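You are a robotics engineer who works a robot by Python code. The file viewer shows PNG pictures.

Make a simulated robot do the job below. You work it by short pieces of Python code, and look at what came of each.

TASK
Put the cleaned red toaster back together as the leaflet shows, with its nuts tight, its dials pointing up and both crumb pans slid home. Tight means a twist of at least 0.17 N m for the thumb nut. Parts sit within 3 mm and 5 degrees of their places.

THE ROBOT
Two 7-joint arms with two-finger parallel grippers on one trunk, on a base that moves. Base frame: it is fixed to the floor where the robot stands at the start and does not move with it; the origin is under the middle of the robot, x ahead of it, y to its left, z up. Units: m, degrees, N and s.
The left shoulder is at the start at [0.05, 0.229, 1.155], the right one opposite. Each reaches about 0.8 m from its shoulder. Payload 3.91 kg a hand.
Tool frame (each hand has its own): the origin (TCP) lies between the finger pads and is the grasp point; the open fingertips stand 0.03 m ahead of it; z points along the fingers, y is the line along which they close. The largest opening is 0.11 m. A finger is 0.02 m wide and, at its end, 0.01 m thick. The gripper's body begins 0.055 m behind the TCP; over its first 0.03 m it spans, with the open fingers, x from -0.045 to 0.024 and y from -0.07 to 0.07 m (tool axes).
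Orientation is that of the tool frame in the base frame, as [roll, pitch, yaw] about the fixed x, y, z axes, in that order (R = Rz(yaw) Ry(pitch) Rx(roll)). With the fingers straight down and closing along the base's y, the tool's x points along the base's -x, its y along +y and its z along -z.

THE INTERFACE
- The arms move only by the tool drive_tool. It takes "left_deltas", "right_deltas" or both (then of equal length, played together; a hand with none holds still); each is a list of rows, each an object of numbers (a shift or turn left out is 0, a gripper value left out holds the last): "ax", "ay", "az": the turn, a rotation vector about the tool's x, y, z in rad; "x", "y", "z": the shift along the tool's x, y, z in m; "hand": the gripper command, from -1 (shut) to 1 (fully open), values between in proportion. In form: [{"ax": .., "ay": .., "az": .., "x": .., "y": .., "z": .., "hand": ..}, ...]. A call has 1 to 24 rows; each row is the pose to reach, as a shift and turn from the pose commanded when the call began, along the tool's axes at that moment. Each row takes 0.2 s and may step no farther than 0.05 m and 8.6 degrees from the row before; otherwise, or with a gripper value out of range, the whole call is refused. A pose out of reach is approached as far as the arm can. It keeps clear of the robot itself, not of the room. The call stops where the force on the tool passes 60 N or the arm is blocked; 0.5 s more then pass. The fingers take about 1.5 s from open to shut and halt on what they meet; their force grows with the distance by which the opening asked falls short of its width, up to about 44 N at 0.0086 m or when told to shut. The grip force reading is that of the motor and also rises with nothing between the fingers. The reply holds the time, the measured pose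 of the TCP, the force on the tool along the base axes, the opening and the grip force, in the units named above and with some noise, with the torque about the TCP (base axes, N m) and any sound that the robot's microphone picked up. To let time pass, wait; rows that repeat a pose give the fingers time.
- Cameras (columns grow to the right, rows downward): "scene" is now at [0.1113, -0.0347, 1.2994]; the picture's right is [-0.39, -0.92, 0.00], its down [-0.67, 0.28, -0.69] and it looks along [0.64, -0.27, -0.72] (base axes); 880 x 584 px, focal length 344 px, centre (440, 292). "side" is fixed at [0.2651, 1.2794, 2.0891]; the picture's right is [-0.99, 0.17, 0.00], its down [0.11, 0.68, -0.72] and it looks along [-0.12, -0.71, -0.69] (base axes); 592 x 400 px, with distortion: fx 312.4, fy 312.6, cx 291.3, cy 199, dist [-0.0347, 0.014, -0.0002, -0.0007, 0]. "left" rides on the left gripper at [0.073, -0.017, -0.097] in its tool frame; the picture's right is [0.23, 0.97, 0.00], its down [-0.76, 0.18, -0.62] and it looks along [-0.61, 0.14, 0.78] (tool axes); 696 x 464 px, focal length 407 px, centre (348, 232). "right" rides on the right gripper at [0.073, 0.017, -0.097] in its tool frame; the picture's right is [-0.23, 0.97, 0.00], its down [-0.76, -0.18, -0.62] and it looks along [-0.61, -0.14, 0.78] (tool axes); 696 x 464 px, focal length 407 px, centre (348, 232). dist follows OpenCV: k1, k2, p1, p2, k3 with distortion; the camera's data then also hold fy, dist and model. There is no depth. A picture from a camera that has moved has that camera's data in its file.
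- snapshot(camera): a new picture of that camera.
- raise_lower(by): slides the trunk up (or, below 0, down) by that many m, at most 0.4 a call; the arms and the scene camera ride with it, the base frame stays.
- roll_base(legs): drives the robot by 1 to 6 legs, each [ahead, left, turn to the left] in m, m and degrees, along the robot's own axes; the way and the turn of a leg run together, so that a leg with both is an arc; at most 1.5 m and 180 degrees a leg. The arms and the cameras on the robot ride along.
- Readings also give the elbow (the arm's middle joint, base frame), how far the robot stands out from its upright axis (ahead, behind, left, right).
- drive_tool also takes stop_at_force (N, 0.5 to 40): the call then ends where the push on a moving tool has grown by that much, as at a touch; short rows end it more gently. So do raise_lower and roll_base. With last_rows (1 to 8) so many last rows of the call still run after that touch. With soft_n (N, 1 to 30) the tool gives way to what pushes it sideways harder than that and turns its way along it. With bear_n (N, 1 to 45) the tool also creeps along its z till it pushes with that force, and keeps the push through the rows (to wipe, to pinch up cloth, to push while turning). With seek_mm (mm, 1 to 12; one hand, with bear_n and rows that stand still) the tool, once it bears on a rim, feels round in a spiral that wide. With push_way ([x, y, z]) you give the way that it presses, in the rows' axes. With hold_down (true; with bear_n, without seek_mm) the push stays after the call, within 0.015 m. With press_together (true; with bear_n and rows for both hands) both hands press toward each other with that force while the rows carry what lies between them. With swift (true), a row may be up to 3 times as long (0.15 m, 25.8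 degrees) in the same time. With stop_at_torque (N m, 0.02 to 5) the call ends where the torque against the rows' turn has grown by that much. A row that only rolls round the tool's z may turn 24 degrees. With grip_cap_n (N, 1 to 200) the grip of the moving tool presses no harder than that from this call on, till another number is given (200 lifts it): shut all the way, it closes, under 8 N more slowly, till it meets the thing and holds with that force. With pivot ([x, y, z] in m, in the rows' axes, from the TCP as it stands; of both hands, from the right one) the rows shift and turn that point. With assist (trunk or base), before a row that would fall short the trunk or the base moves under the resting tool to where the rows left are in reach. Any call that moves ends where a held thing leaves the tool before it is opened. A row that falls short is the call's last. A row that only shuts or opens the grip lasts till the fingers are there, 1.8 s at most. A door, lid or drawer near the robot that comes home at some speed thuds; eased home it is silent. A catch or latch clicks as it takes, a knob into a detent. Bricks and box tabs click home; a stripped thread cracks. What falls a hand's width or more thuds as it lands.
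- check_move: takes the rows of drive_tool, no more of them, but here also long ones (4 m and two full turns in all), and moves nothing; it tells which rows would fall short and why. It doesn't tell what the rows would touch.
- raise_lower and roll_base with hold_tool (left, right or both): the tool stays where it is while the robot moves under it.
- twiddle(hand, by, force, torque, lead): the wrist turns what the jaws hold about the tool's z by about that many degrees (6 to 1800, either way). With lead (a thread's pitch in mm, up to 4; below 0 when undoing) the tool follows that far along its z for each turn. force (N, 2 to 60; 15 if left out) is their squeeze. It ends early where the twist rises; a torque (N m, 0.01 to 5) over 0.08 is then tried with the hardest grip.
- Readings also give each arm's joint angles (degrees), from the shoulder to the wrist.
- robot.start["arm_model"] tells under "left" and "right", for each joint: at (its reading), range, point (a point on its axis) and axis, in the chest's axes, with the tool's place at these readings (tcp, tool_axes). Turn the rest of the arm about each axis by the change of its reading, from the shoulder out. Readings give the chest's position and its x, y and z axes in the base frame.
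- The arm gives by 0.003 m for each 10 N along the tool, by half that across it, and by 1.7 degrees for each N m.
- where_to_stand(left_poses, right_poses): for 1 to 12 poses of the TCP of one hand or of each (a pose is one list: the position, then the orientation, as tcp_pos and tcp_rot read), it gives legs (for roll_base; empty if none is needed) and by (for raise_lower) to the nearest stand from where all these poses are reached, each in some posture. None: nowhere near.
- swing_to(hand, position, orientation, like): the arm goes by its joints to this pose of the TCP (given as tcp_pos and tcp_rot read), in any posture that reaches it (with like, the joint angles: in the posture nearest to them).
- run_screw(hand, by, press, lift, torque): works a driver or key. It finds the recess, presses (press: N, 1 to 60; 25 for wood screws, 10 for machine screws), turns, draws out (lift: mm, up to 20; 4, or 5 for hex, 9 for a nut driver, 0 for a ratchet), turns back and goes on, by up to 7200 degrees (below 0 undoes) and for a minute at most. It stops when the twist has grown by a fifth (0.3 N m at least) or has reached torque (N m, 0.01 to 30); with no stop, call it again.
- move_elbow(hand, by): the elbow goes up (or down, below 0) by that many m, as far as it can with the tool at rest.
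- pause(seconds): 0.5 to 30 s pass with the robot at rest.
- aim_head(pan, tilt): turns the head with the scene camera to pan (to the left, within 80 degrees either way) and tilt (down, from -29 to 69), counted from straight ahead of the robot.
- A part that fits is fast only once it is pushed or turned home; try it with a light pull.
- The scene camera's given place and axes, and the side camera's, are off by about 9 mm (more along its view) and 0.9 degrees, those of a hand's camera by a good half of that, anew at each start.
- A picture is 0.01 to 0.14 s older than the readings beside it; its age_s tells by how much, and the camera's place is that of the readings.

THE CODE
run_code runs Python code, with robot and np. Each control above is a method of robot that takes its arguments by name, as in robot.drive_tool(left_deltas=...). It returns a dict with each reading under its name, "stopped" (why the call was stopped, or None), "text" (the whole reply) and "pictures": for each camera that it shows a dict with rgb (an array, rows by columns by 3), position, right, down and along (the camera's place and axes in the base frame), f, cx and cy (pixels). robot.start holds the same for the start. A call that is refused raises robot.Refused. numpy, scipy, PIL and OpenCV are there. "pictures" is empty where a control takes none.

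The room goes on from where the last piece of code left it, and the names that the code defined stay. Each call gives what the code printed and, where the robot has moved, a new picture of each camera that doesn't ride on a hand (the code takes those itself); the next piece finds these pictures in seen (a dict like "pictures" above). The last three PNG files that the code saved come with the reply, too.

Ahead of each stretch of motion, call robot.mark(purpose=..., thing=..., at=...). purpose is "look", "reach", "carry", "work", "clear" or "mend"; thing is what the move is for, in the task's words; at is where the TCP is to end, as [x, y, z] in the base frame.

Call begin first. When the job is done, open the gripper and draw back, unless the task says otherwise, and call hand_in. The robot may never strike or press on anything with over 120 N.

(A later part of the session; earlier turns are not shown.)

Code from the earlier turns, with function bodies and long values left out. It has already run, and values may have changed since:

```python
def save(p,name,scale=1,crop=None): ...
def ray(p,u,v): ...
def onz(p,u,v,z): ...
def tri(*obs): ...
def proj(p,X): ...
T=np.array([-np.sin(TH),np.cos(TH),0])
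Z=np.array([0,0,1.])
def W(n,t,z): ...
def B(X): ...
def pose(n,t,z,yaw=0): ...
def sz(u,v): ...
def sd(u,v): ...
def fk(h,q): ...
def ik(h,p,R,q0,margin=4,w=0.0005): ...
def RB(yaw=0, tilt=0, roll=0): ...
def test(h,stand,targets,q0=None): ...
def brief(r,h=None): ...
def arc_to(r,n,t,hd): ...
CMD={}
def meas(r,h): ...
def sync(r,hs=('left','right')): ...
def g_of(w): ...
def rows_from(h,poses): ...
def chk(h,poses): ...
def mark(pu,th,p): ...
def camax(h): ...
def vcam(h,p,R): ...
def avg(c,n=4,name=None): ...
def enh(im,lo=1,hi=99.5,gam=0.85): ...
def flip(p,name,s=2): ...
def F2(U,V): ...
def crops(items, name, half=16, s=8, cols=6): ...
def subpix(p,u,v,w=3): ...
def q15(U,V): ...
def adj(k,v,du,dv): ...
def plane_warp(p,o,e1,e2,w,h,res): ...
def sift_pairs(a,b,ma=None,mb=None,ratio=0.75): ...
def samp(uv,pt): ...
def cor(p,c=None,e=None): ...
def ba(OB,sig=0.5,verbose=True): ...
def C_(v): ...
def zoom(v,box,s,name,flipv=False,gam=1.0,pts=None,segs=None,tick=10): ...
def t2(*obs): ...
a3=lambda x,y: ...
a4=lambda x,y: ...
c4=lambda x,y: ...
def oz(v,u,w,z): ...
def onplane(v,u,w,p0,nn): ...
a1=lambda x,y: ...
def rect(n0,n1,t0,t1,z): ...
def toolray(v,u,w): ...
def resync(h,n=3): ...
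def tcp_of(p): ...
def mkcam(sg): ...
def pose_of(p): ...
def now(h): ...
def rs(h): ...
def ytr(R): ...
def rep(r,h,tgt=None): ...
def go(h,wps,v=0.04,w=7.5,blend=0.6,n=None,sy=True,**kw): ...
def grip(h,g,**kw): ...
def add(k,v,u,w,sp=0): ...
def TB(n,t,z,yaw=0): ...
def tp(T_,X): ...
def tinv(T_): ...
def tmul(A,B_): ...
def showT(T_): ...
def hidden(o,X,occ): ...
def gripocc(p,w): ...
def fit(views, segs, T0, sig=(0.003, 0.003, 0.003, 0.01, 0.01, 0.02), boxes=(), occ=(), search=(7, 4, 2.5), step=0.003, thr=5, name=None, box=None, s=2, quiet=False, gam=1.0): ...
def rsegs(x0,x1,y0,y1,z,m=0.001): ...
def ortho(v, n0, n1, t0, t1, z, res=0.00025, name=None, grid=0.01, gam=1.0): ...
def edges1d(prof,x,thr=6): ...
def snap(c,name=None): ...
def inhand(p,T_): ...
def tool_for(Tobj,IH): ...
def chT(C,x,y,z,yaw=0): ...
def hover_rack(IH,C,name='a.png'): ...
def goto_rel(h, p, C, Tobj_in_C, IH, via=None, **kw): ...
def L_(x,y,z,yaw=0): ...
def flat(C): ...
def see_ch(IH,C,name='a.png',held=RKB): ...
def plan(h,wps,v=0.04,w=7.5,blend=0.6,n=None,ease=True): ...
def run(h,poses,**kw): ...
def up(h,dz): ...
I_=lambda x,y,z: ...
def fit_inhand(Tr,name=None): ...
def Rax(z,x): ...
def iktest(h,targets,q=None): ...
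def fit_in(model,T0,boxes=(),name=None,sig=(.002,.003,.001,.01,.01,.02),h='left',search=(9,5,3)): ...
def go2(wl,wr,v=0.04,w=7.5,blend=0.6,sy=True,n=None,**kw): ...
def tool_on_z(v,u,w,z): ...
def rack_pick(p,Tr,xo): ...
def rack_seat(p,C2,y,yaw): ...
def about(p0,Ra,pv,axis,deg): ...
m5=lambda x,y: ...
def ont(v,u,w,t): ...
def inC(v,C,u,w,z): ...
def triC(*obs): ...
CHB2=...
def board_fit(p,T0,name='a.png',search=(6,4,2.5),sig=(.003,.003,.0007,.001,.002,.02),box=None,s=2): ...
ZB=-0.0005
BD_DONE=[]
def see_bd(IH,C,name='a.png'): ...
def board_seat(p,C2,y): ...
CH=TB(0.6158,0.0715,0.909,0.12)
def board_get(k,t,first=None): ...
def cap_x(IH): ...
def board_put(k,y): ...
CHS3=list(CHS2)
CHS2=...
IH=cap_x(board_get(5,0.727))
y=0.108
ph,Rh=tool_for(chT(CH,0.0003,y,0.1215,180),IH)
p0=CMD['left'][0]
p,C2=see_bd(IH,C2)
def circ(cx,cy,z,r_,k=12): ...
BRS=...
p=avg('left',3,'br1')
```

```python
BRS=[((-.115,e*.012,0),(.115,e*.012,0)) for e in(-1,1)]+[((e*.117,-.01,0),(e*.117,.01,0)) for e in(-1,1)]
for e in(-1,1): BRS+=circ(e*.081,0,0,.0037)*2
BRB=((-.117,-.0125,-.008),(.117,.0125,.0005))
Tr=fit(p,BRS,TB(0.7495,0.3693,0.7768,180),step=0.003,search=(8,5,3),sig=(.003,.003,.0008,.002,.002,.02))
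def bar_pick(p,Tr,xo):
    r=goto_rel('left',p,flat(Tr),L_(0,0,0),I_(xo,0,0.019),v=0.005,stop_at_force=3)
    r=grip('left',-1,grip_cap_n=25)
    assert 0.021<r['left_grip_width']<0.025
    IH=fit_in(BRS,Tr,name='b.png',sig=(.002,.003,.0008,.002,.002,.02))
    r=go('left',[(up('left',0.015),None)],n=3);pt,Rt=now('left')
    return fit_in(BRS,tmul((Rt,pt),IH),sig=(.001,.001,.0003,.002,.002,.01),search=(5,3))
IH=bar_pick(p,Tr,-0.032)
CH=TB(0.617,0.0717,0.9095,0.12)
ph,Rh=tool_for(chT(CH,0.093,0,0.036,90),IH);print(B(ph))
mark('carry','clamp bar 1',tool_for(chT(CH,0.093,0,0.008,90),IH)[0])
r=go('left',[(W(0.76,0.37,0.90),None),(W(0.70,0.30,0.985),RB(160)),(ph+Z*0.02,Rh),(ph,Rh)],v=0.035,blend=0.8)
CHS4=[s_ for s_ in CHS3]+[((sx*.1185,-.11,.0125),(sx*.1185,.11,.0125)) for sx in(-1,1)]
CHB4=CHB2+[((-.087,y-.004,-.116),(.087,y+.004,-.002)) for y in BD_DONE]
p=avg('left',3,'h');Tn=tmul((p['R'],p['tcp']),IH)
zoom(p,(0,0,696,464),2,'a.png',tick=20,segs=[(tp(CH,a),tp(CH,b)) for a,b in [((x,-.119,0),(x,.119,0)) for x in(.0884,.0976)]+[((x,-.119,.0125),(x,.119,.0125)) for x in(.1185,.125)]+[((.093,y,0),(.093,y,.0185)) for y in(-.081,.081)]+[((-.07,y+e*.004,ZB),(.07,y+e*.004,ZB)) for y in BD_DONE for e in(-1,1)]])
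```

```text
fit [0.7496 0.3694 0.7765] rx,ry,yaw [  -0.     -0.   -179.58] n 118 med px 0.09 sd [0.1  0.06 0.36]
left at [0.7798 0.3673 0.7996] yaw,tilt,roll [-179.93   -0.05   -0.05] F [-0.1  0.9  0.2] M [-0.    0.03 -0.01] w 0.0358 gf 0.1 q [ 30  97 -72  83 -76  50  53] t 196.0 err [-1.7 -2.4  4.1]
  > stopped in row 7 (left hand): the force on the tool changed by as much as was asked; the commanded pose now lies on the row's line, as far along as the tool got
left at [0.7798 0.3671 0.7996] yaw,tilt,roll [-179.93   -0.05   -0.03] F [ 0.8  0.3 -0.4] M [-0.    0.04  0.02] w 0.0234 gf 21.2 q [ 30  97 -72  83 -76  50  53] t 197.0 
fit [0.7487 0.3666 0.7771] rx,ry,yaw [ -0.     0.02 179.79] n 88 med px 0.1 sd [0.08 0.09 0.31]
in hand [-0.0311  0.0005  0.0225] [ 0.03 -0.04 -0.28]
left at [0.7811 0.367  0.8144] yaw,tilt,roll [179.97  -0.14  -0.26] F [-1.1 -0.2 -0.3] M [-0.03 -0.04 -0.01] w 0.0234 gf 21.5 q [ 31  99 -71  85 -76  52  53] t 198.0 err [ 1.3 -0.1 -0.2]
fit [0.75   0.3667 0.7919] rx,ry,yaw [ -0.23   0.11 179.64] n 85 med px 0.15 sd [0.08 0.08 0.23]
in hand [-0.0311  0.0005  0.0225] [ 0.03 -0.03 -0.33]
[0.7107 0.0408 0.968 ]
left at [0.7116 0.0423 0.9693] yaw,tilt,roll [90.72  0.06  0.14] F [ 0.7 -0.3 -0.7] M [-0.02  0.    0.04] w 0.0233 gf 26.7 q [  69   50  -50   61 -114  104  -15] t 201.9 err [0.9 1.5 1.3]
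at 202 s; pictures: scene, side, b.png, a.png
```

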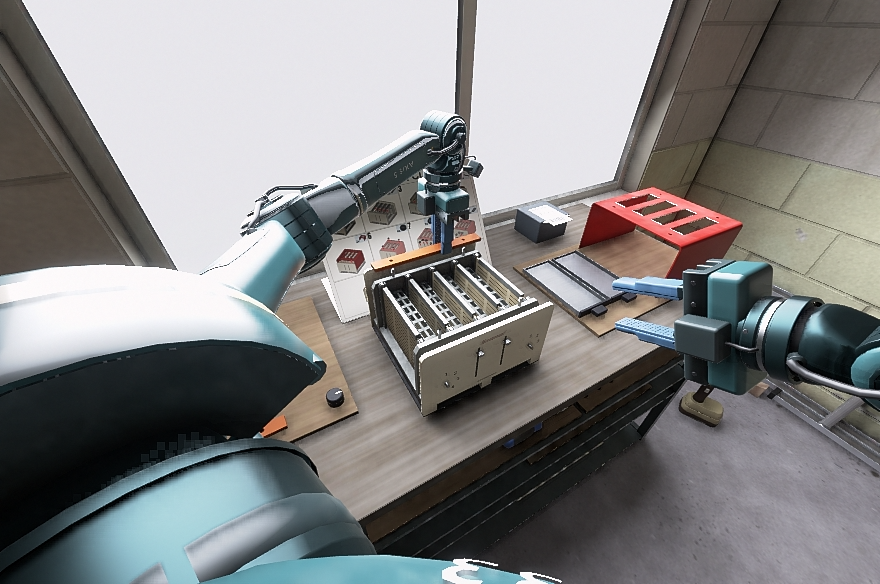

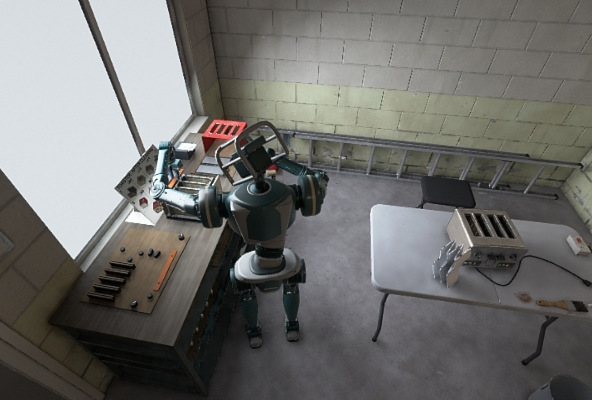

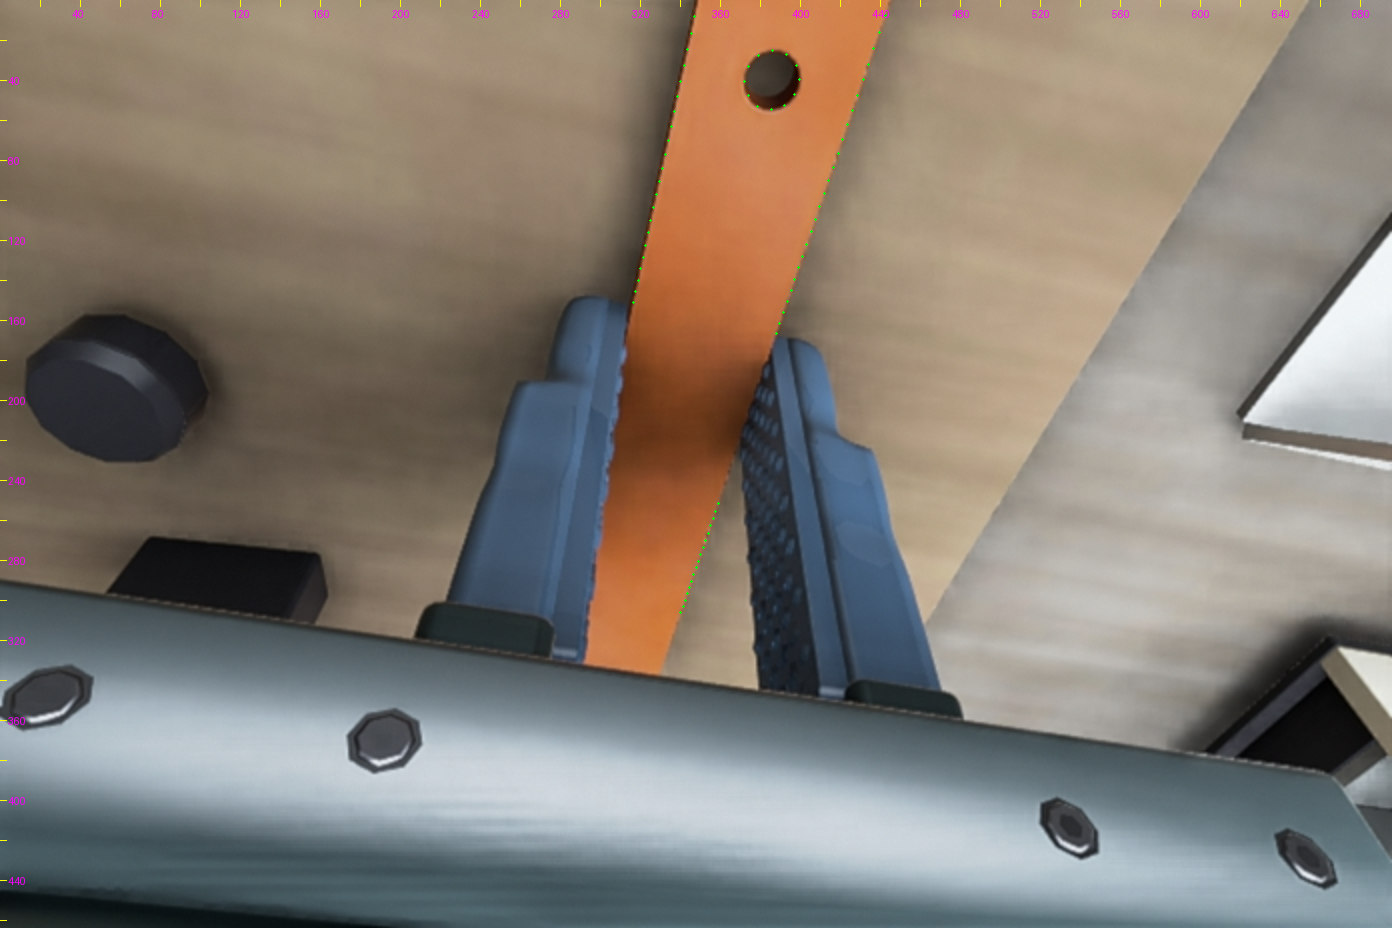

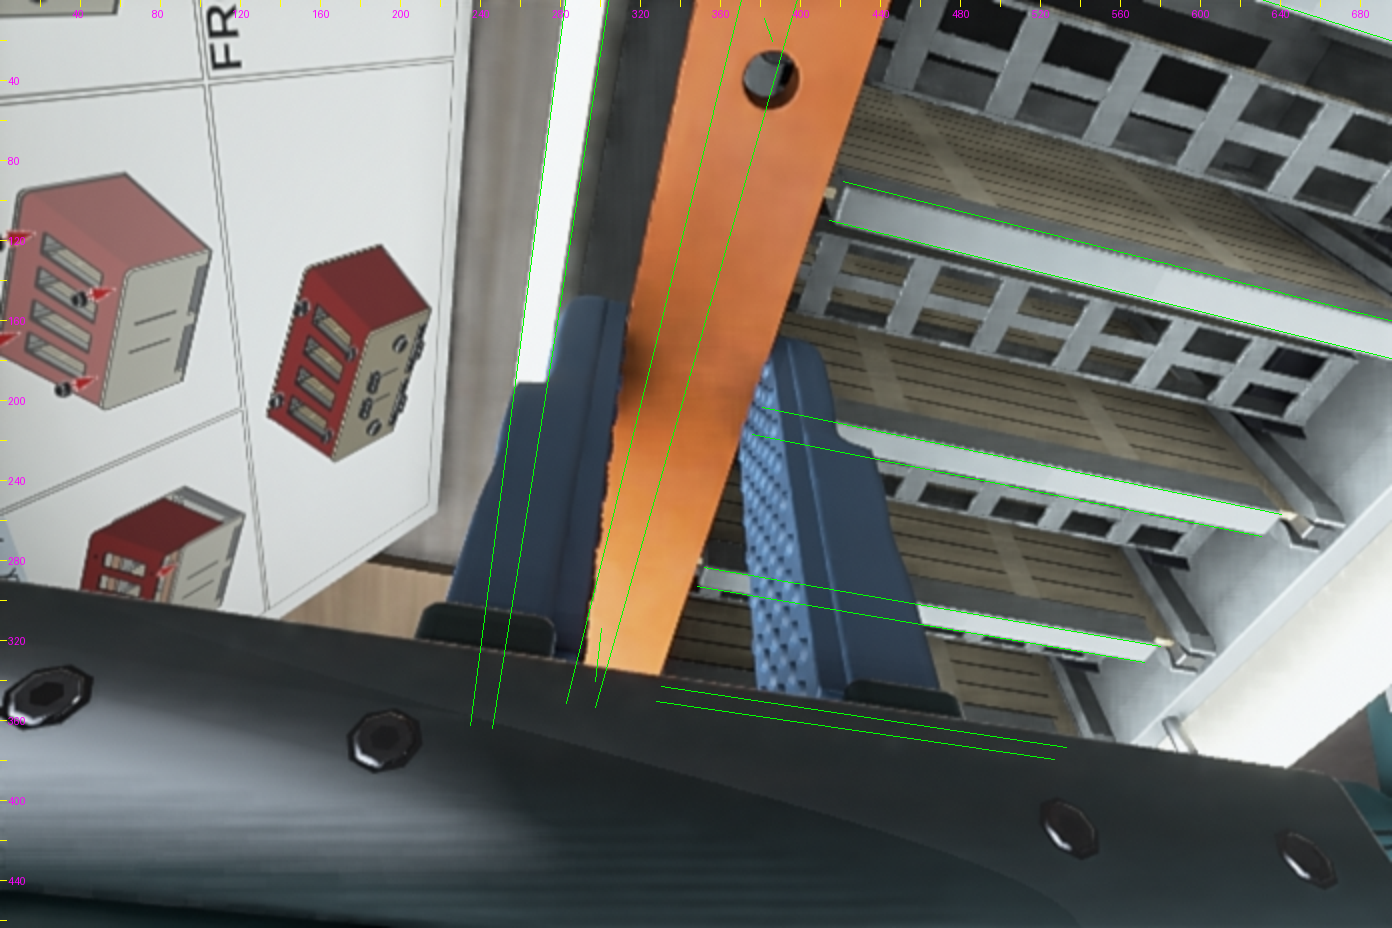

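```python
CHS4=[((-.066,y+e*.004,ZB),(.066,y+e*.004,ZB)) for y in BD_DONE for e in(-1,1)]
CHS4+=[((x,-.11,.0125),(x,.11,.0125)) for x in(.1185,.1247,-.1185)]+[((x,-.115,0),(x,.115,0)) for x in(.0884,.0976,-.0884,-.0976)]
CHB4=CHB2[:4]+[((-.087,y-.004,-.116),(.087,y+.004,-.002)) for y in BD_DONE]
def see_bar(IH,C,name='a.png',sx=1):
    p=avg('left',3,'h');T_=fit(p,BRS,tmul((p['R'],p['tcp']),IH),step=0.003,search=(4,2.5),sig=(.001,.001,.0002,.001,.001,.01),quiet=True)
    I2=inhand(p,T_)
    C2=fit(p,CHS4,C,boxes=CHB4,occ=[(T_,*BRB)],name=name,search=(5,3,2),sig=(.002,.002,.001,.002,.002,.005))
    X=tmul(tinv(C2),T_);print('in hand',I2[1],'holes',tp(X,(-.081,0,0)),tp(X,(.081,0,0)))
    zoom(p,(355,10,415,70),12,'b.png',gam=0.7,segs=[(tp(C2,a),tp(C2,b)) for a,b in circ(sx*.093,-.081,.0185,.002)+circ(sx*.093,-.081,.015,.003)])
    return p,I2,C2
p,IH,C2=see_bar(IH,CH,None)
r=goto_rel('left',p,flat(C2),L_(0.093,0,0.029,90),IH,n=3)
p,IH,C2=see_bar(IH,C2)
```

```text
fit [0.6168 0.0722 0.909 ] rx,ry,yaw [-0.3   0.48  0.71] n 241 med px 0.56 sd [0.06 0.05 0.13]
in hand [-0.0311  0.0005  0.0222] holes [ 0.0933 -0.0812  0.0385] [0.0937 0.0808 0.0395]
left at [0.7117 0.0429 0.9584] yaw,tilt,roll [90.76 -0.06  0.1 ] F [-0.6 -0.1 -0.8] M [-0.01 -0.    0.02] w 0.0233 gf 25.9 q [  68   50  -50   61 -114  103  -15] t 202.8 err [ 0.9  0.6 -1.8]
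fit [0.6177 0.0732 0.907 ] rx,ry,yaw [-0.53  0.69  0.89] n 215 med px 0.48 sd [0.06 0.06 0.12]
in hand [-0.0311  0.0005  0.0219] holes [ 0.0923 -0.0821  0.0298] [0.0931 0.0799 0.0311]
at 203 s; pictures: scene, side, a.png, b.png
```

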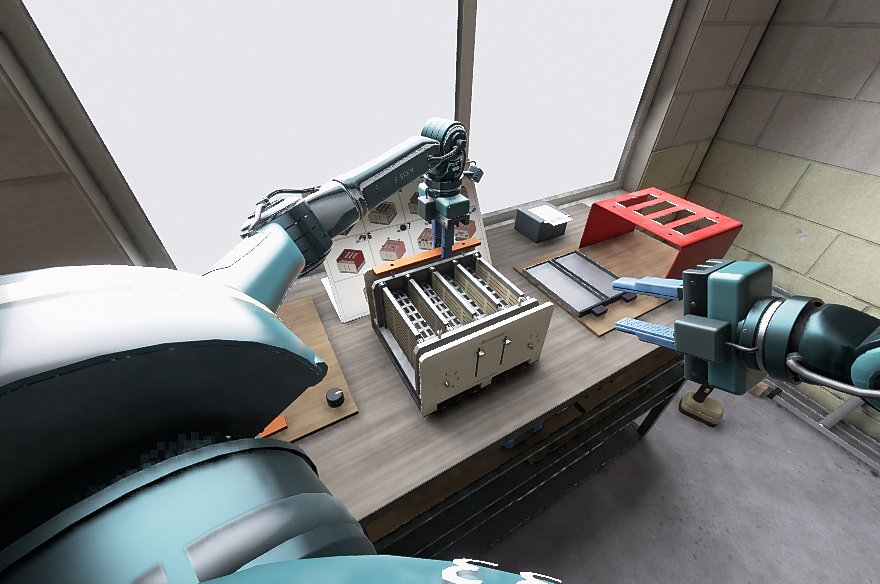

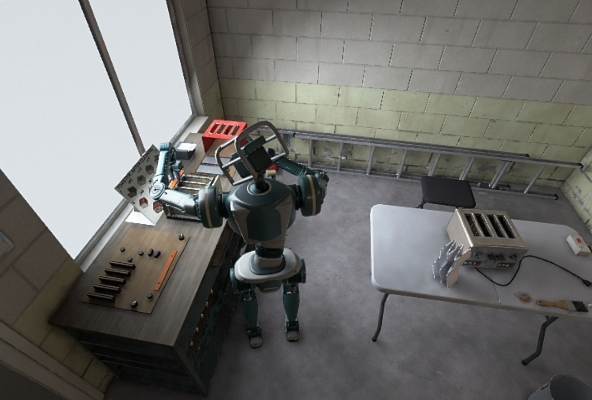

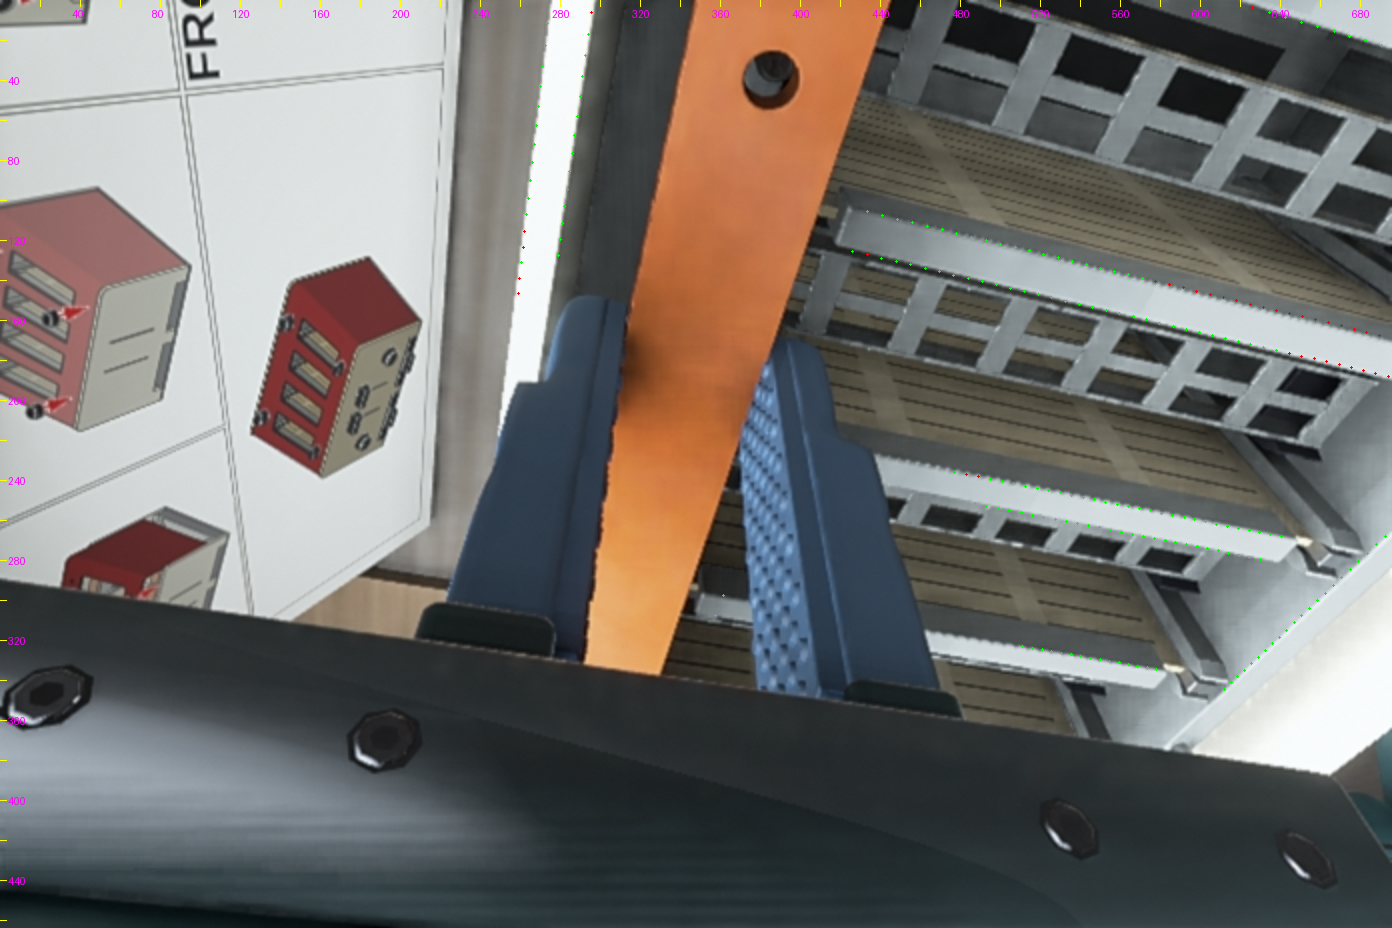

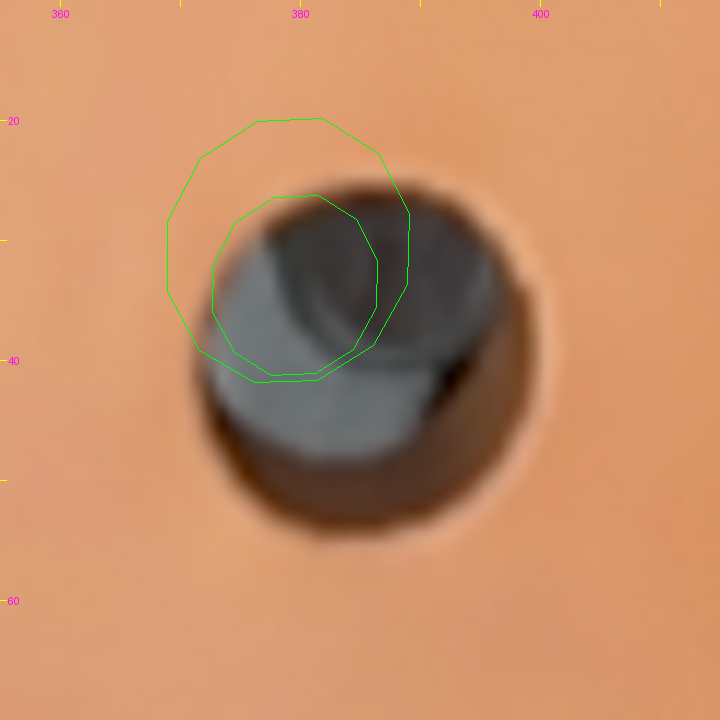

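```python
hole=tp(IH,(-.081,0,0));print('hole in tool',hole)
zs=p['tcp'][2]-(0.9095+0.015)
st=tool_on_z('h',387.5,30,zs);print('stud in tool',st,'world',B(p['tcp']+p['R']@st))
for uv in[(297.3,10),(287,80),(277.5,150),(274,10),(264,90),(255.5,170)]: print(oz('h',*uv,0.922))
C2=fit(p,[s_ for s_ in CHS4 if s_[0][0]>0.1],CH,search=(8,4,2),sig=(.002,.0001,.0001,.0001,.0001,.01))
print(showT(tmul((p['R'],p['tcp']),IH)))
```

```text
hole in tool [0.0499 0.0007 0.0219]
stud in tool [0.0504 0.0021 0.0339] world [ 0.7102 -0.0076  0.9246]
[ 0.7368 -0.0058  0.922 ]
[0.7366 0.0147 0.922 ]
[0.7361 0.04   0.922 ]
[ 0.7434 -0.0042  0.922 ]
[0.7434 0.0197 0.922 ]
[0.7429 0.05   0.922 ]
fit [0.6184 0.0717 0.9095] rx,ry,yaw [0.  0.  0.1] n 29 med px 0.14 sd [0.16 0.1  0.1 ]
[0.7107 0.0739 0.9364] rx,ry,yaw [ 0.14  0.08 90.61]
at 203 s; pictures: none, as the robot has not moved
```

```python
def bar_target(p,st_tool,yaw,z):
    s_=p['tcp']+p['R']@st_tool;Rw=TB(0,0,0,90+yaw)[0]
    return (Rw,np.r_[s_[:2],z]+Rw@np.array([.081,0,0]))
Tt=bar_target(p,st,0.15,0.9095)
r=goto_rel('left',p,Tt,L_(0,0,0.005),IH,via=[L_(0,0,0.0275)],v=0.003,blend=0.0,stop_at_force=3)
p,I2,C2=see_bar(IH,CH)
```

```text
left at [0.7102 0.0411 0.9389] yaw,tilt,roll [90.24 -0.14 -0.26] F [-0.1  0.1  0.2] M [-0.09  0.01 -0.03] w 0.0233 gf 25.8 q [  66   50  -50   62 -114  100  -15] t 205.2 err [-0.4 -1.3  2.5]
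  > stopped in row 8 (left hand): the force on the tool changed by as much as was asked; the commanded pose now lies on the row's line, as far along as the tool got
fit [0.613  0.0734 0.9057] rx,ry,yaw [-0.01 -0.04  0.23] n 137 med px 0.3 sd [0.17 0.1  0.16]
in hand [-0.031   0.0005  0.0219] holes [ 0.0965 -0.0828  0.0114] [0.0969 0.0792 0.011 ]
at 205 s; pictures: scene, side, a.png, b.png
```

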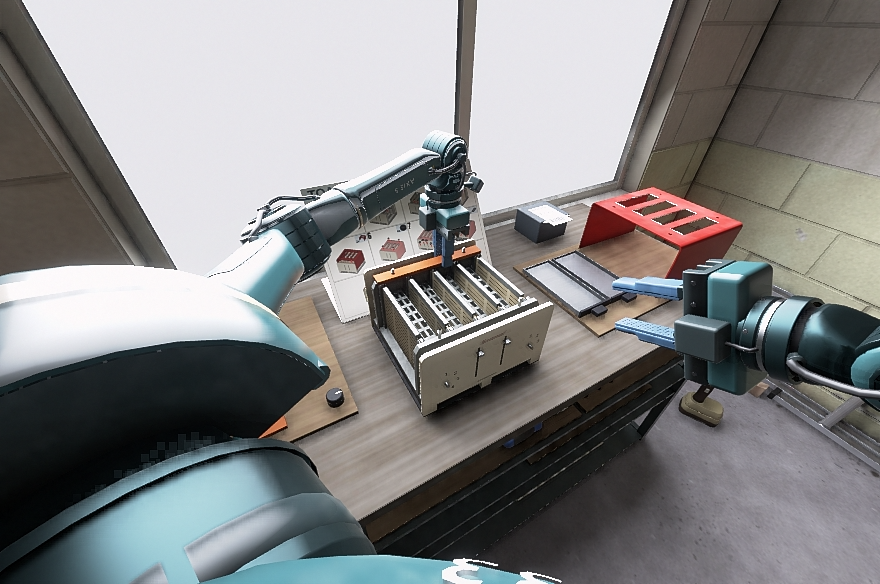

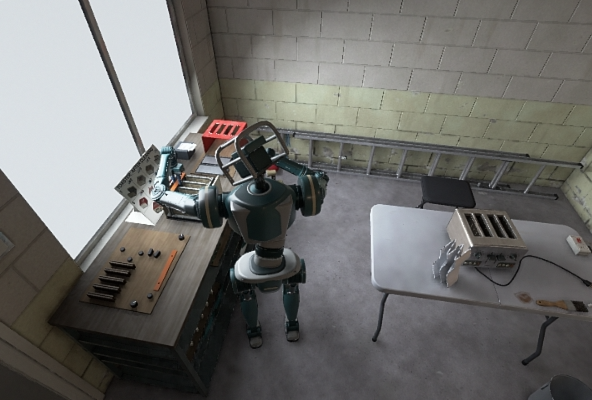

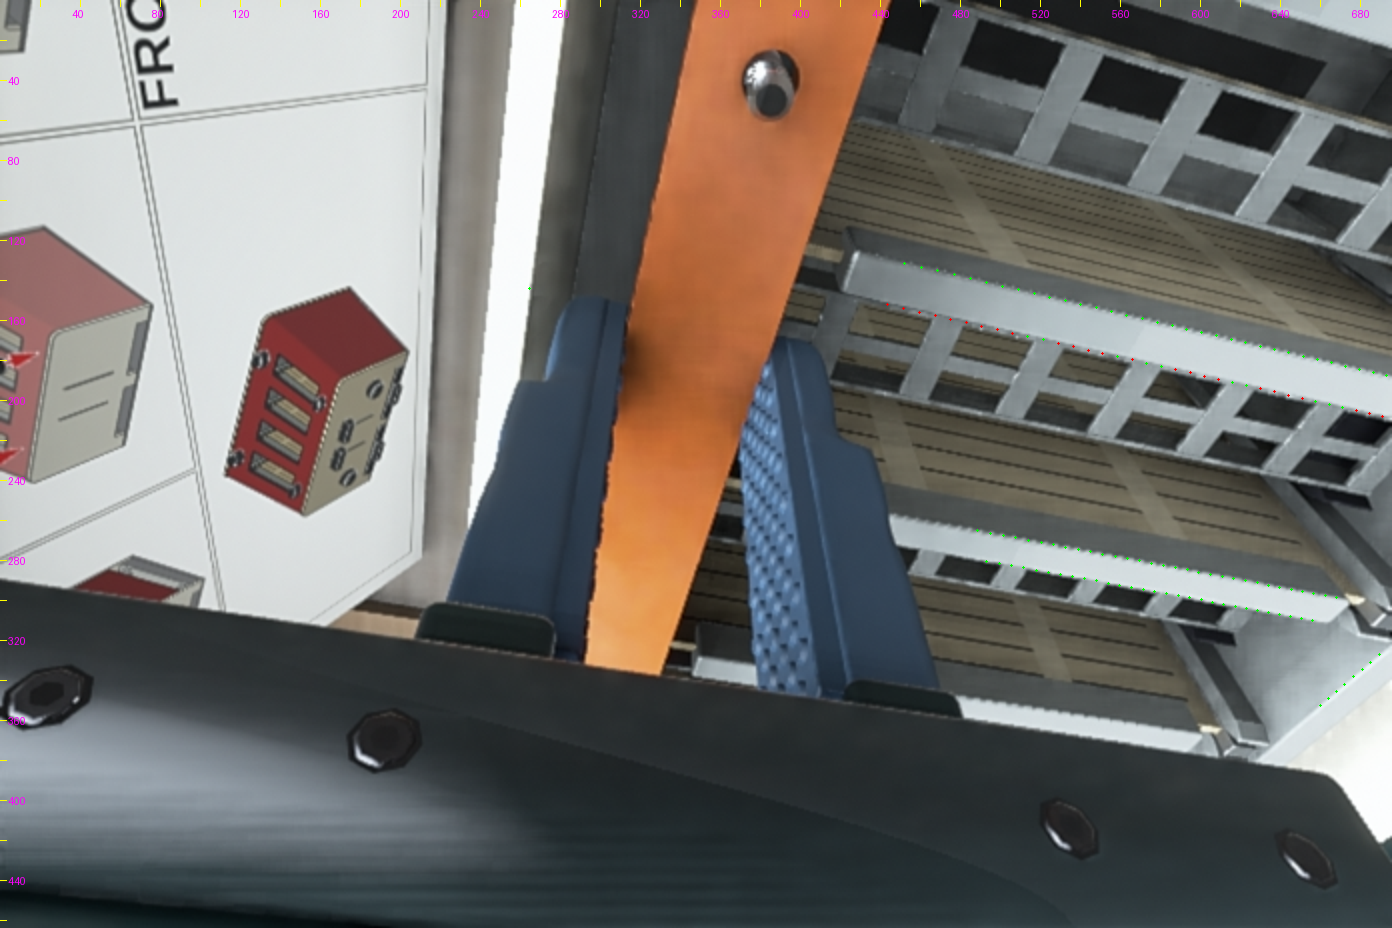

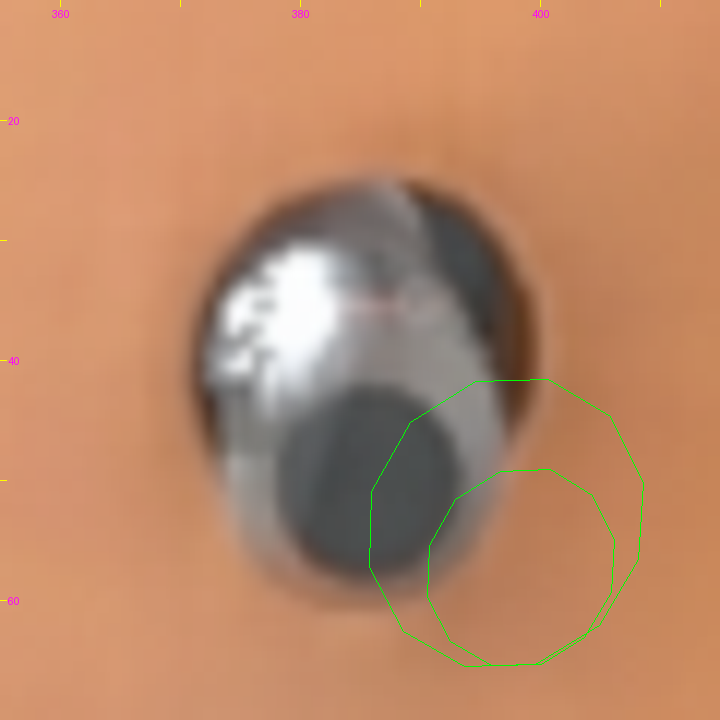

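```python
mark('clear','clamp bar 1',up('left',0.05))
r=grip('left',g_of(0.0275))
mark('reach','clamp bar 2',W(0.5925,0.496,0.80))
r=go('left',[(up('left',0.05),None,g_of(0.028)),(W(0.64,0.30,0.98),RB(90),g_of(0.036)),(W(0.5925,0.495,0.89),RB(90)),(W(0.5925,0.495,0.828),RB(90))],blend=0.8)
sc=avg('scene',4);zoom(sc,(360,230,560,360),6,'c.png',tick=0)
p=avg('left',3,'br2');Tr=fit(p,BRS,TB(0.5922,0.528,0.7768,90),step=0.003,search=(14,8,5,3),sig=(.004,.003,.0008,.002,.002,.02),name='a.png')
```

```text
left at [0.7101 0.0412 0.939 ] yaw,tilt,roll [90.24 -0.13 -0.25] F [-0.5 -0.8 -0.4] M [-0.   -0.02 -0.01] w 0.0272 gf 0.0 q [  66   50  -50   62 -114  100  -15] t 205.8 
left at [0.5916 0.4945 0.8277] yaw,tilt,roll [90.3   0.07 -0.12] F [-0.8  0.9  0.4] M [-0.01  0.02 -0.04] w 0.0361 gf 0.2 q [  50  128 -110  129 -105   35  -15] t 209.5 err [-0.9 -0.5 -0.3]
fit [0.5868 0.5292 0.7766] rx,ry,yaw [-0.   -0.01 92.68] n 118 med px 0.09 sd [0.1  0.06 0.37]
at 210 s; pictures: scene, side, c.png, a.png
```

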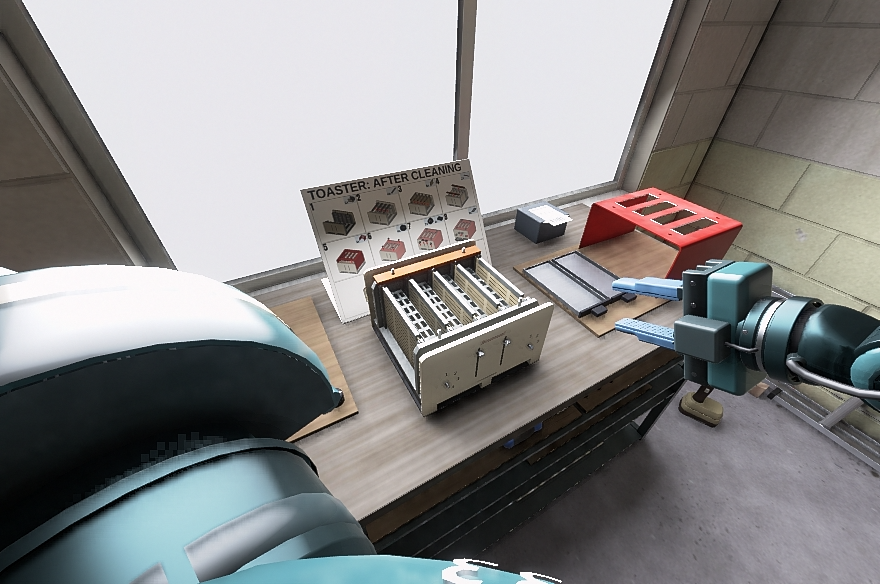

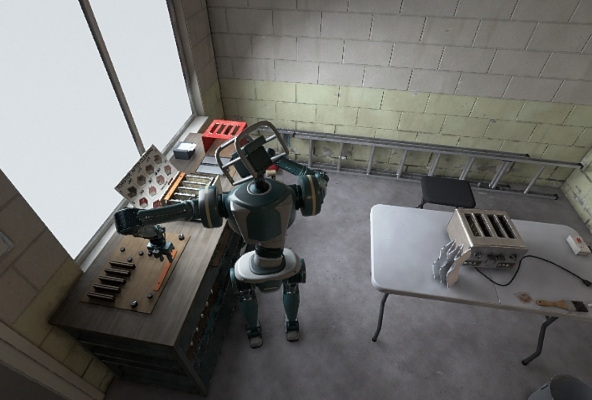

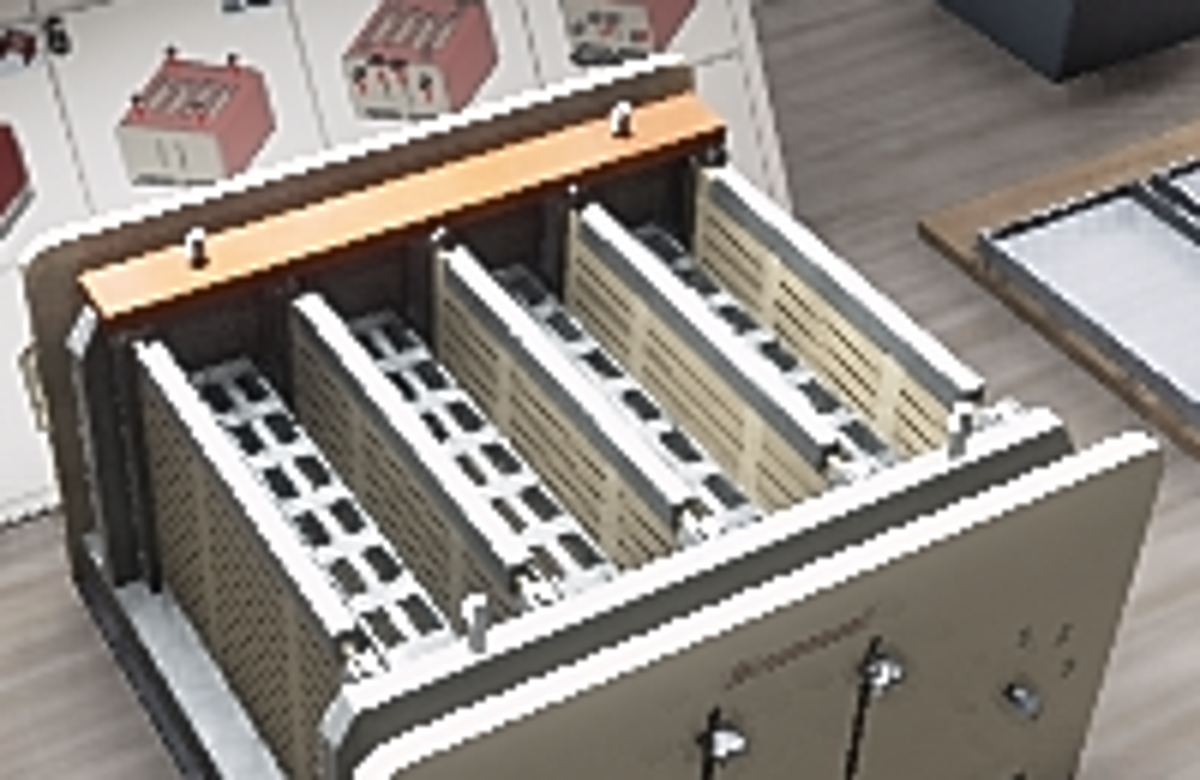

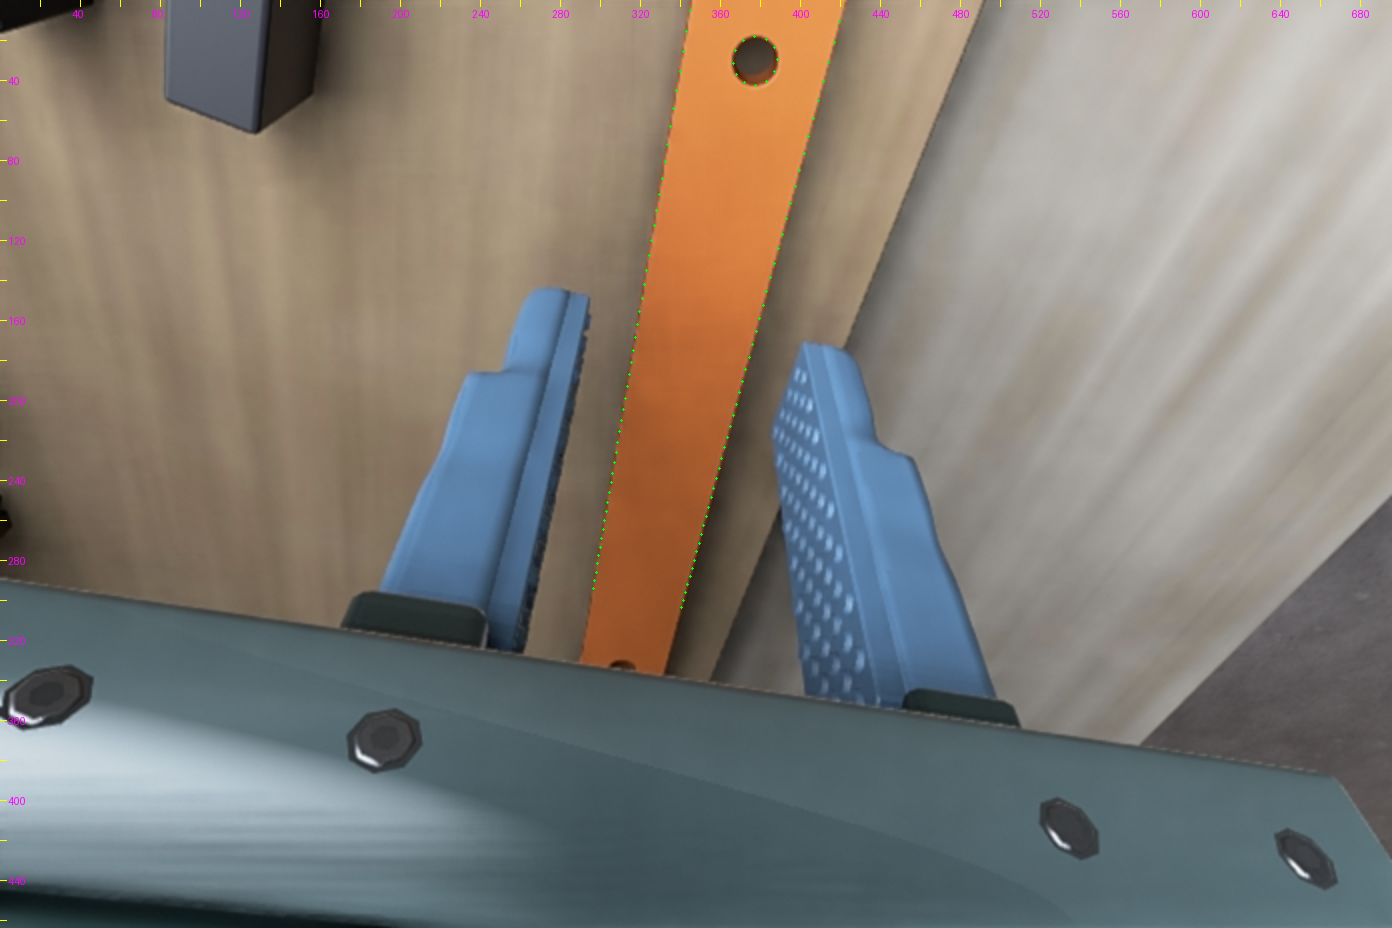

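```python
IH=bar_pick(p,Tr,-0.031)
ph,Rh=tool_for(chT(CH,-0.093,0,0.031,90),IH);print(B(ph))
mark('carry','clamp bar 2',tool_for(chT(CH,-0.093,0,0.008,90),IH)[0])
r=go('left',[(W(0.585,0.47,0.90),None),(W(0.56,0.28,0.99),RB(90)),(ph+Z*0.022,Rh),(ph,Rh)],v=0.035,blend=0.8)
p=avg('left',4,'h');Tn=fit(p,BRS,tmul((p['R'],p['tcp']),IH),step=0.003,search=(4,2.5),sig=(.001,.001,.0001,.001,.001,.01),name='a.png');IH=inhand(p,Tn);print(IH[1])
zoom(p,(355,10,415,70),12,'b.png',gam=0.7,segs=[(tp(CH,a),tp(CH,b)) for a,b in circ(-.093,-.081,.0185,.002)+circ(-.093,-.081,.015,.003)])
```

```text
left at [0.5865 0.4995 0.7995] yaw,tilt,roll [92.24 -0.08 -0.08] F [-0.5  0.7  0.5] M [0.01 0.04 0.05] w 0.0361 gf 0.0 q [  52  124 -116  126 -112   32   -8] t 211.7 err [-1.8  1.3  3.9]
  > stopped in row 7 (left hand): the force on the tool changed by as much as was asked; the commanded pose now lies on the row's line, as far along as the tool got
left at [0.5864 0.4995 0.7995] yaw,tilt,roll [92.24 -0.07 -0.05] F [-0.2 -0.5  0.8] M [ 0.04 -0.02 -0.01] w 0.0232 gf 25.6 q [  52  124 -116  126 -112   32   -8] t 212.9 
fit [0.5847 0.5298 0.777 ] rx,ry,yaw [ 0.    0.   91.95] n 79 med px 0.12 sd [0.14 0.09 0.32]
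in hand [-0.0303  0.0005  0.0225] [ 0.06 -0.07 -0.29]
left at [0.5862 0.4978 0.814 ] yaw,tilt,roll [92.26  0.1  -0.04] F [ 0.2  0.7 -0.1] M [-0.02 -0.03 -0.02] w 0.0232 gf 25.9 q [  50  126 -113  128 -109   33  -10] t 214.0 err [-0.2 -1.7 -0.5]
fit [0.5845 0.5295 0.7917] rx,ry,yaw [ 0.02 -0.16 91.93] n 86 med px 0.09 sd [0.08 0.08 0.23]
in hand [-0.0317  0.0004  0.0224] [ 0.06 -0.06 -0.33]
[0.5247 0.0398 0.9629]
left at [0.5276 0.0409 0.9644] yaw,tilt,roll [90.33 -0.01  0.09] F [ 0.3 -0.1 -0.3] M [-0.02 -0.02 -0.03] w 0.0232 gf 26.3 q [  69   51  -62   96 -102  103   22] t 218.0 err [2.9 1.1 1.5]
fit [0.5269 0.0727 0.942 ] rx,ry,yaw [ 0.16 -0.03 90.08] n 64 med px 0.18 sd [0.06 0.08 0.1 ]
[-0.0318  0.0004  0.0224]
at 218 s; pictures: scene, side, a.png, b.png
```

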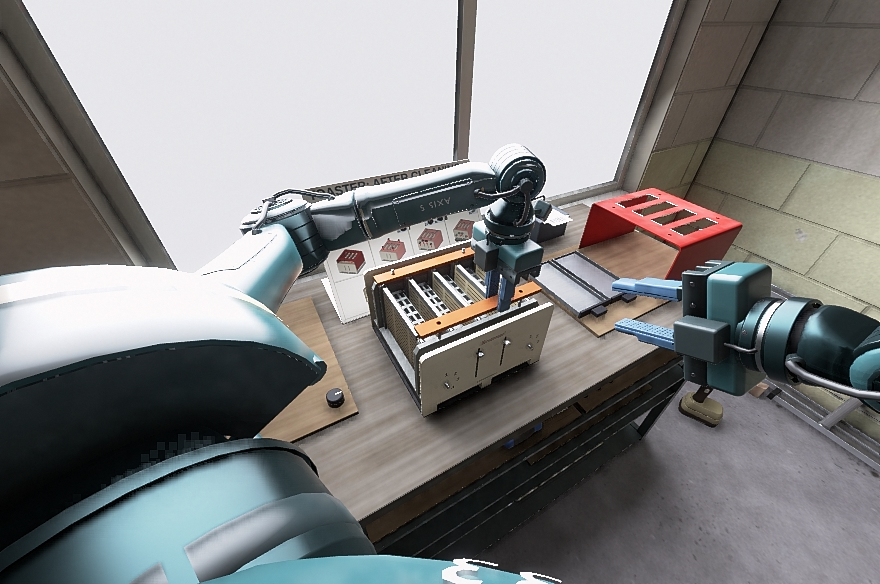

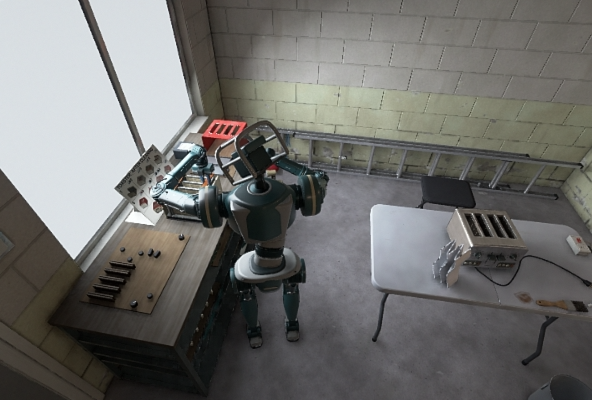

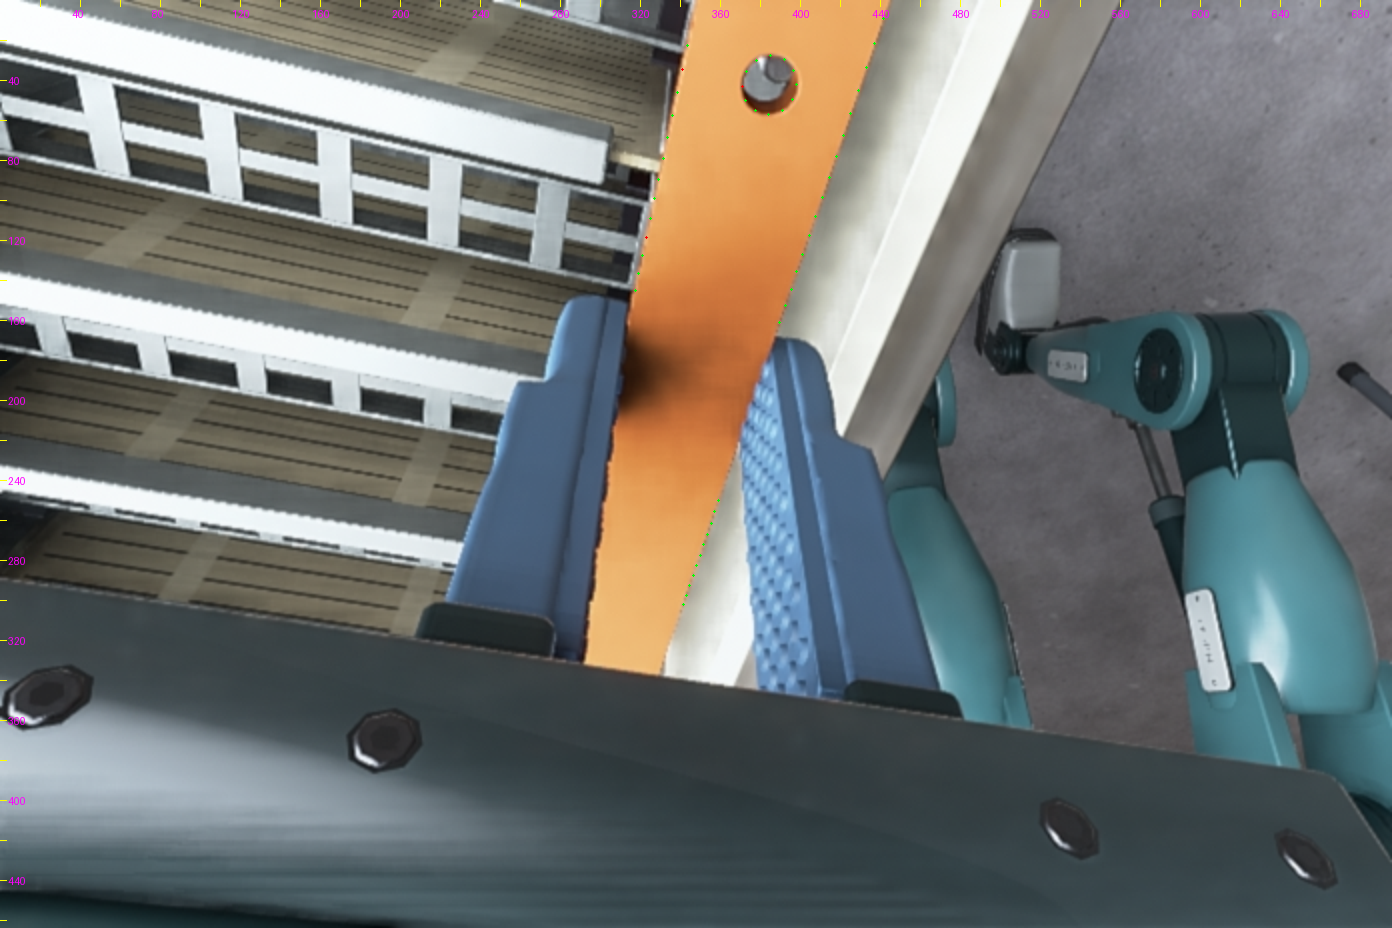

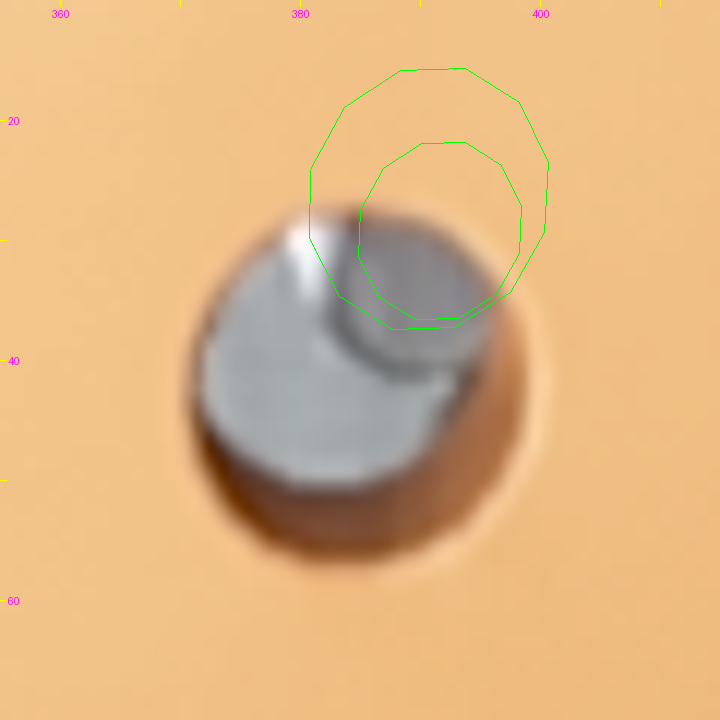

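```python
st=tool_on_z('h',390,33.3,p['tcp'][2]-0.928);print('stud',st,B(p['tcp']+p['R']@st),'hole',tp(IH,(-.081,0,0)))
Tt=bar_target(p,st,0.1,0.9095)
r=goto_rel('left',p,Tt,L_(0,0,0.005),IH,via=[L_(0,0,0.030)],v=0.003,blend=0.0,stop_at_force=3)
p=avg('left',2,'h');zoom(p,(0,0,696,464),1.5,'a.png',tick=20)
sc=avg('scene',4);zoom(sc,(360,230,560,360),6,'c.png',tick=0)
```

```text
stud [0.0492 0.0035 0.0364] [ 0.5243 -0.0083  0.928 ] hole [0.0492 0.0008 0.0224]
left at [0.5247 0.0399 0.9394] yaw,tilt,roll [90.39  0.04  0.01] F [-1.   0.2  0.7] M [-0.07 -0.01  0.01] w 0.0232 gf 25.8 q [  66   50  -63   96 -104  100   21] t 220.8 err [-0.1 -1.   2.5]
  > stopped in row 10 (left hand): the force on the tool changed by as much as was asked; the commanded pose now lies on the row's line, as far along as the tool got
at 221 s; pictures: scene, side, a.png, c.png
```

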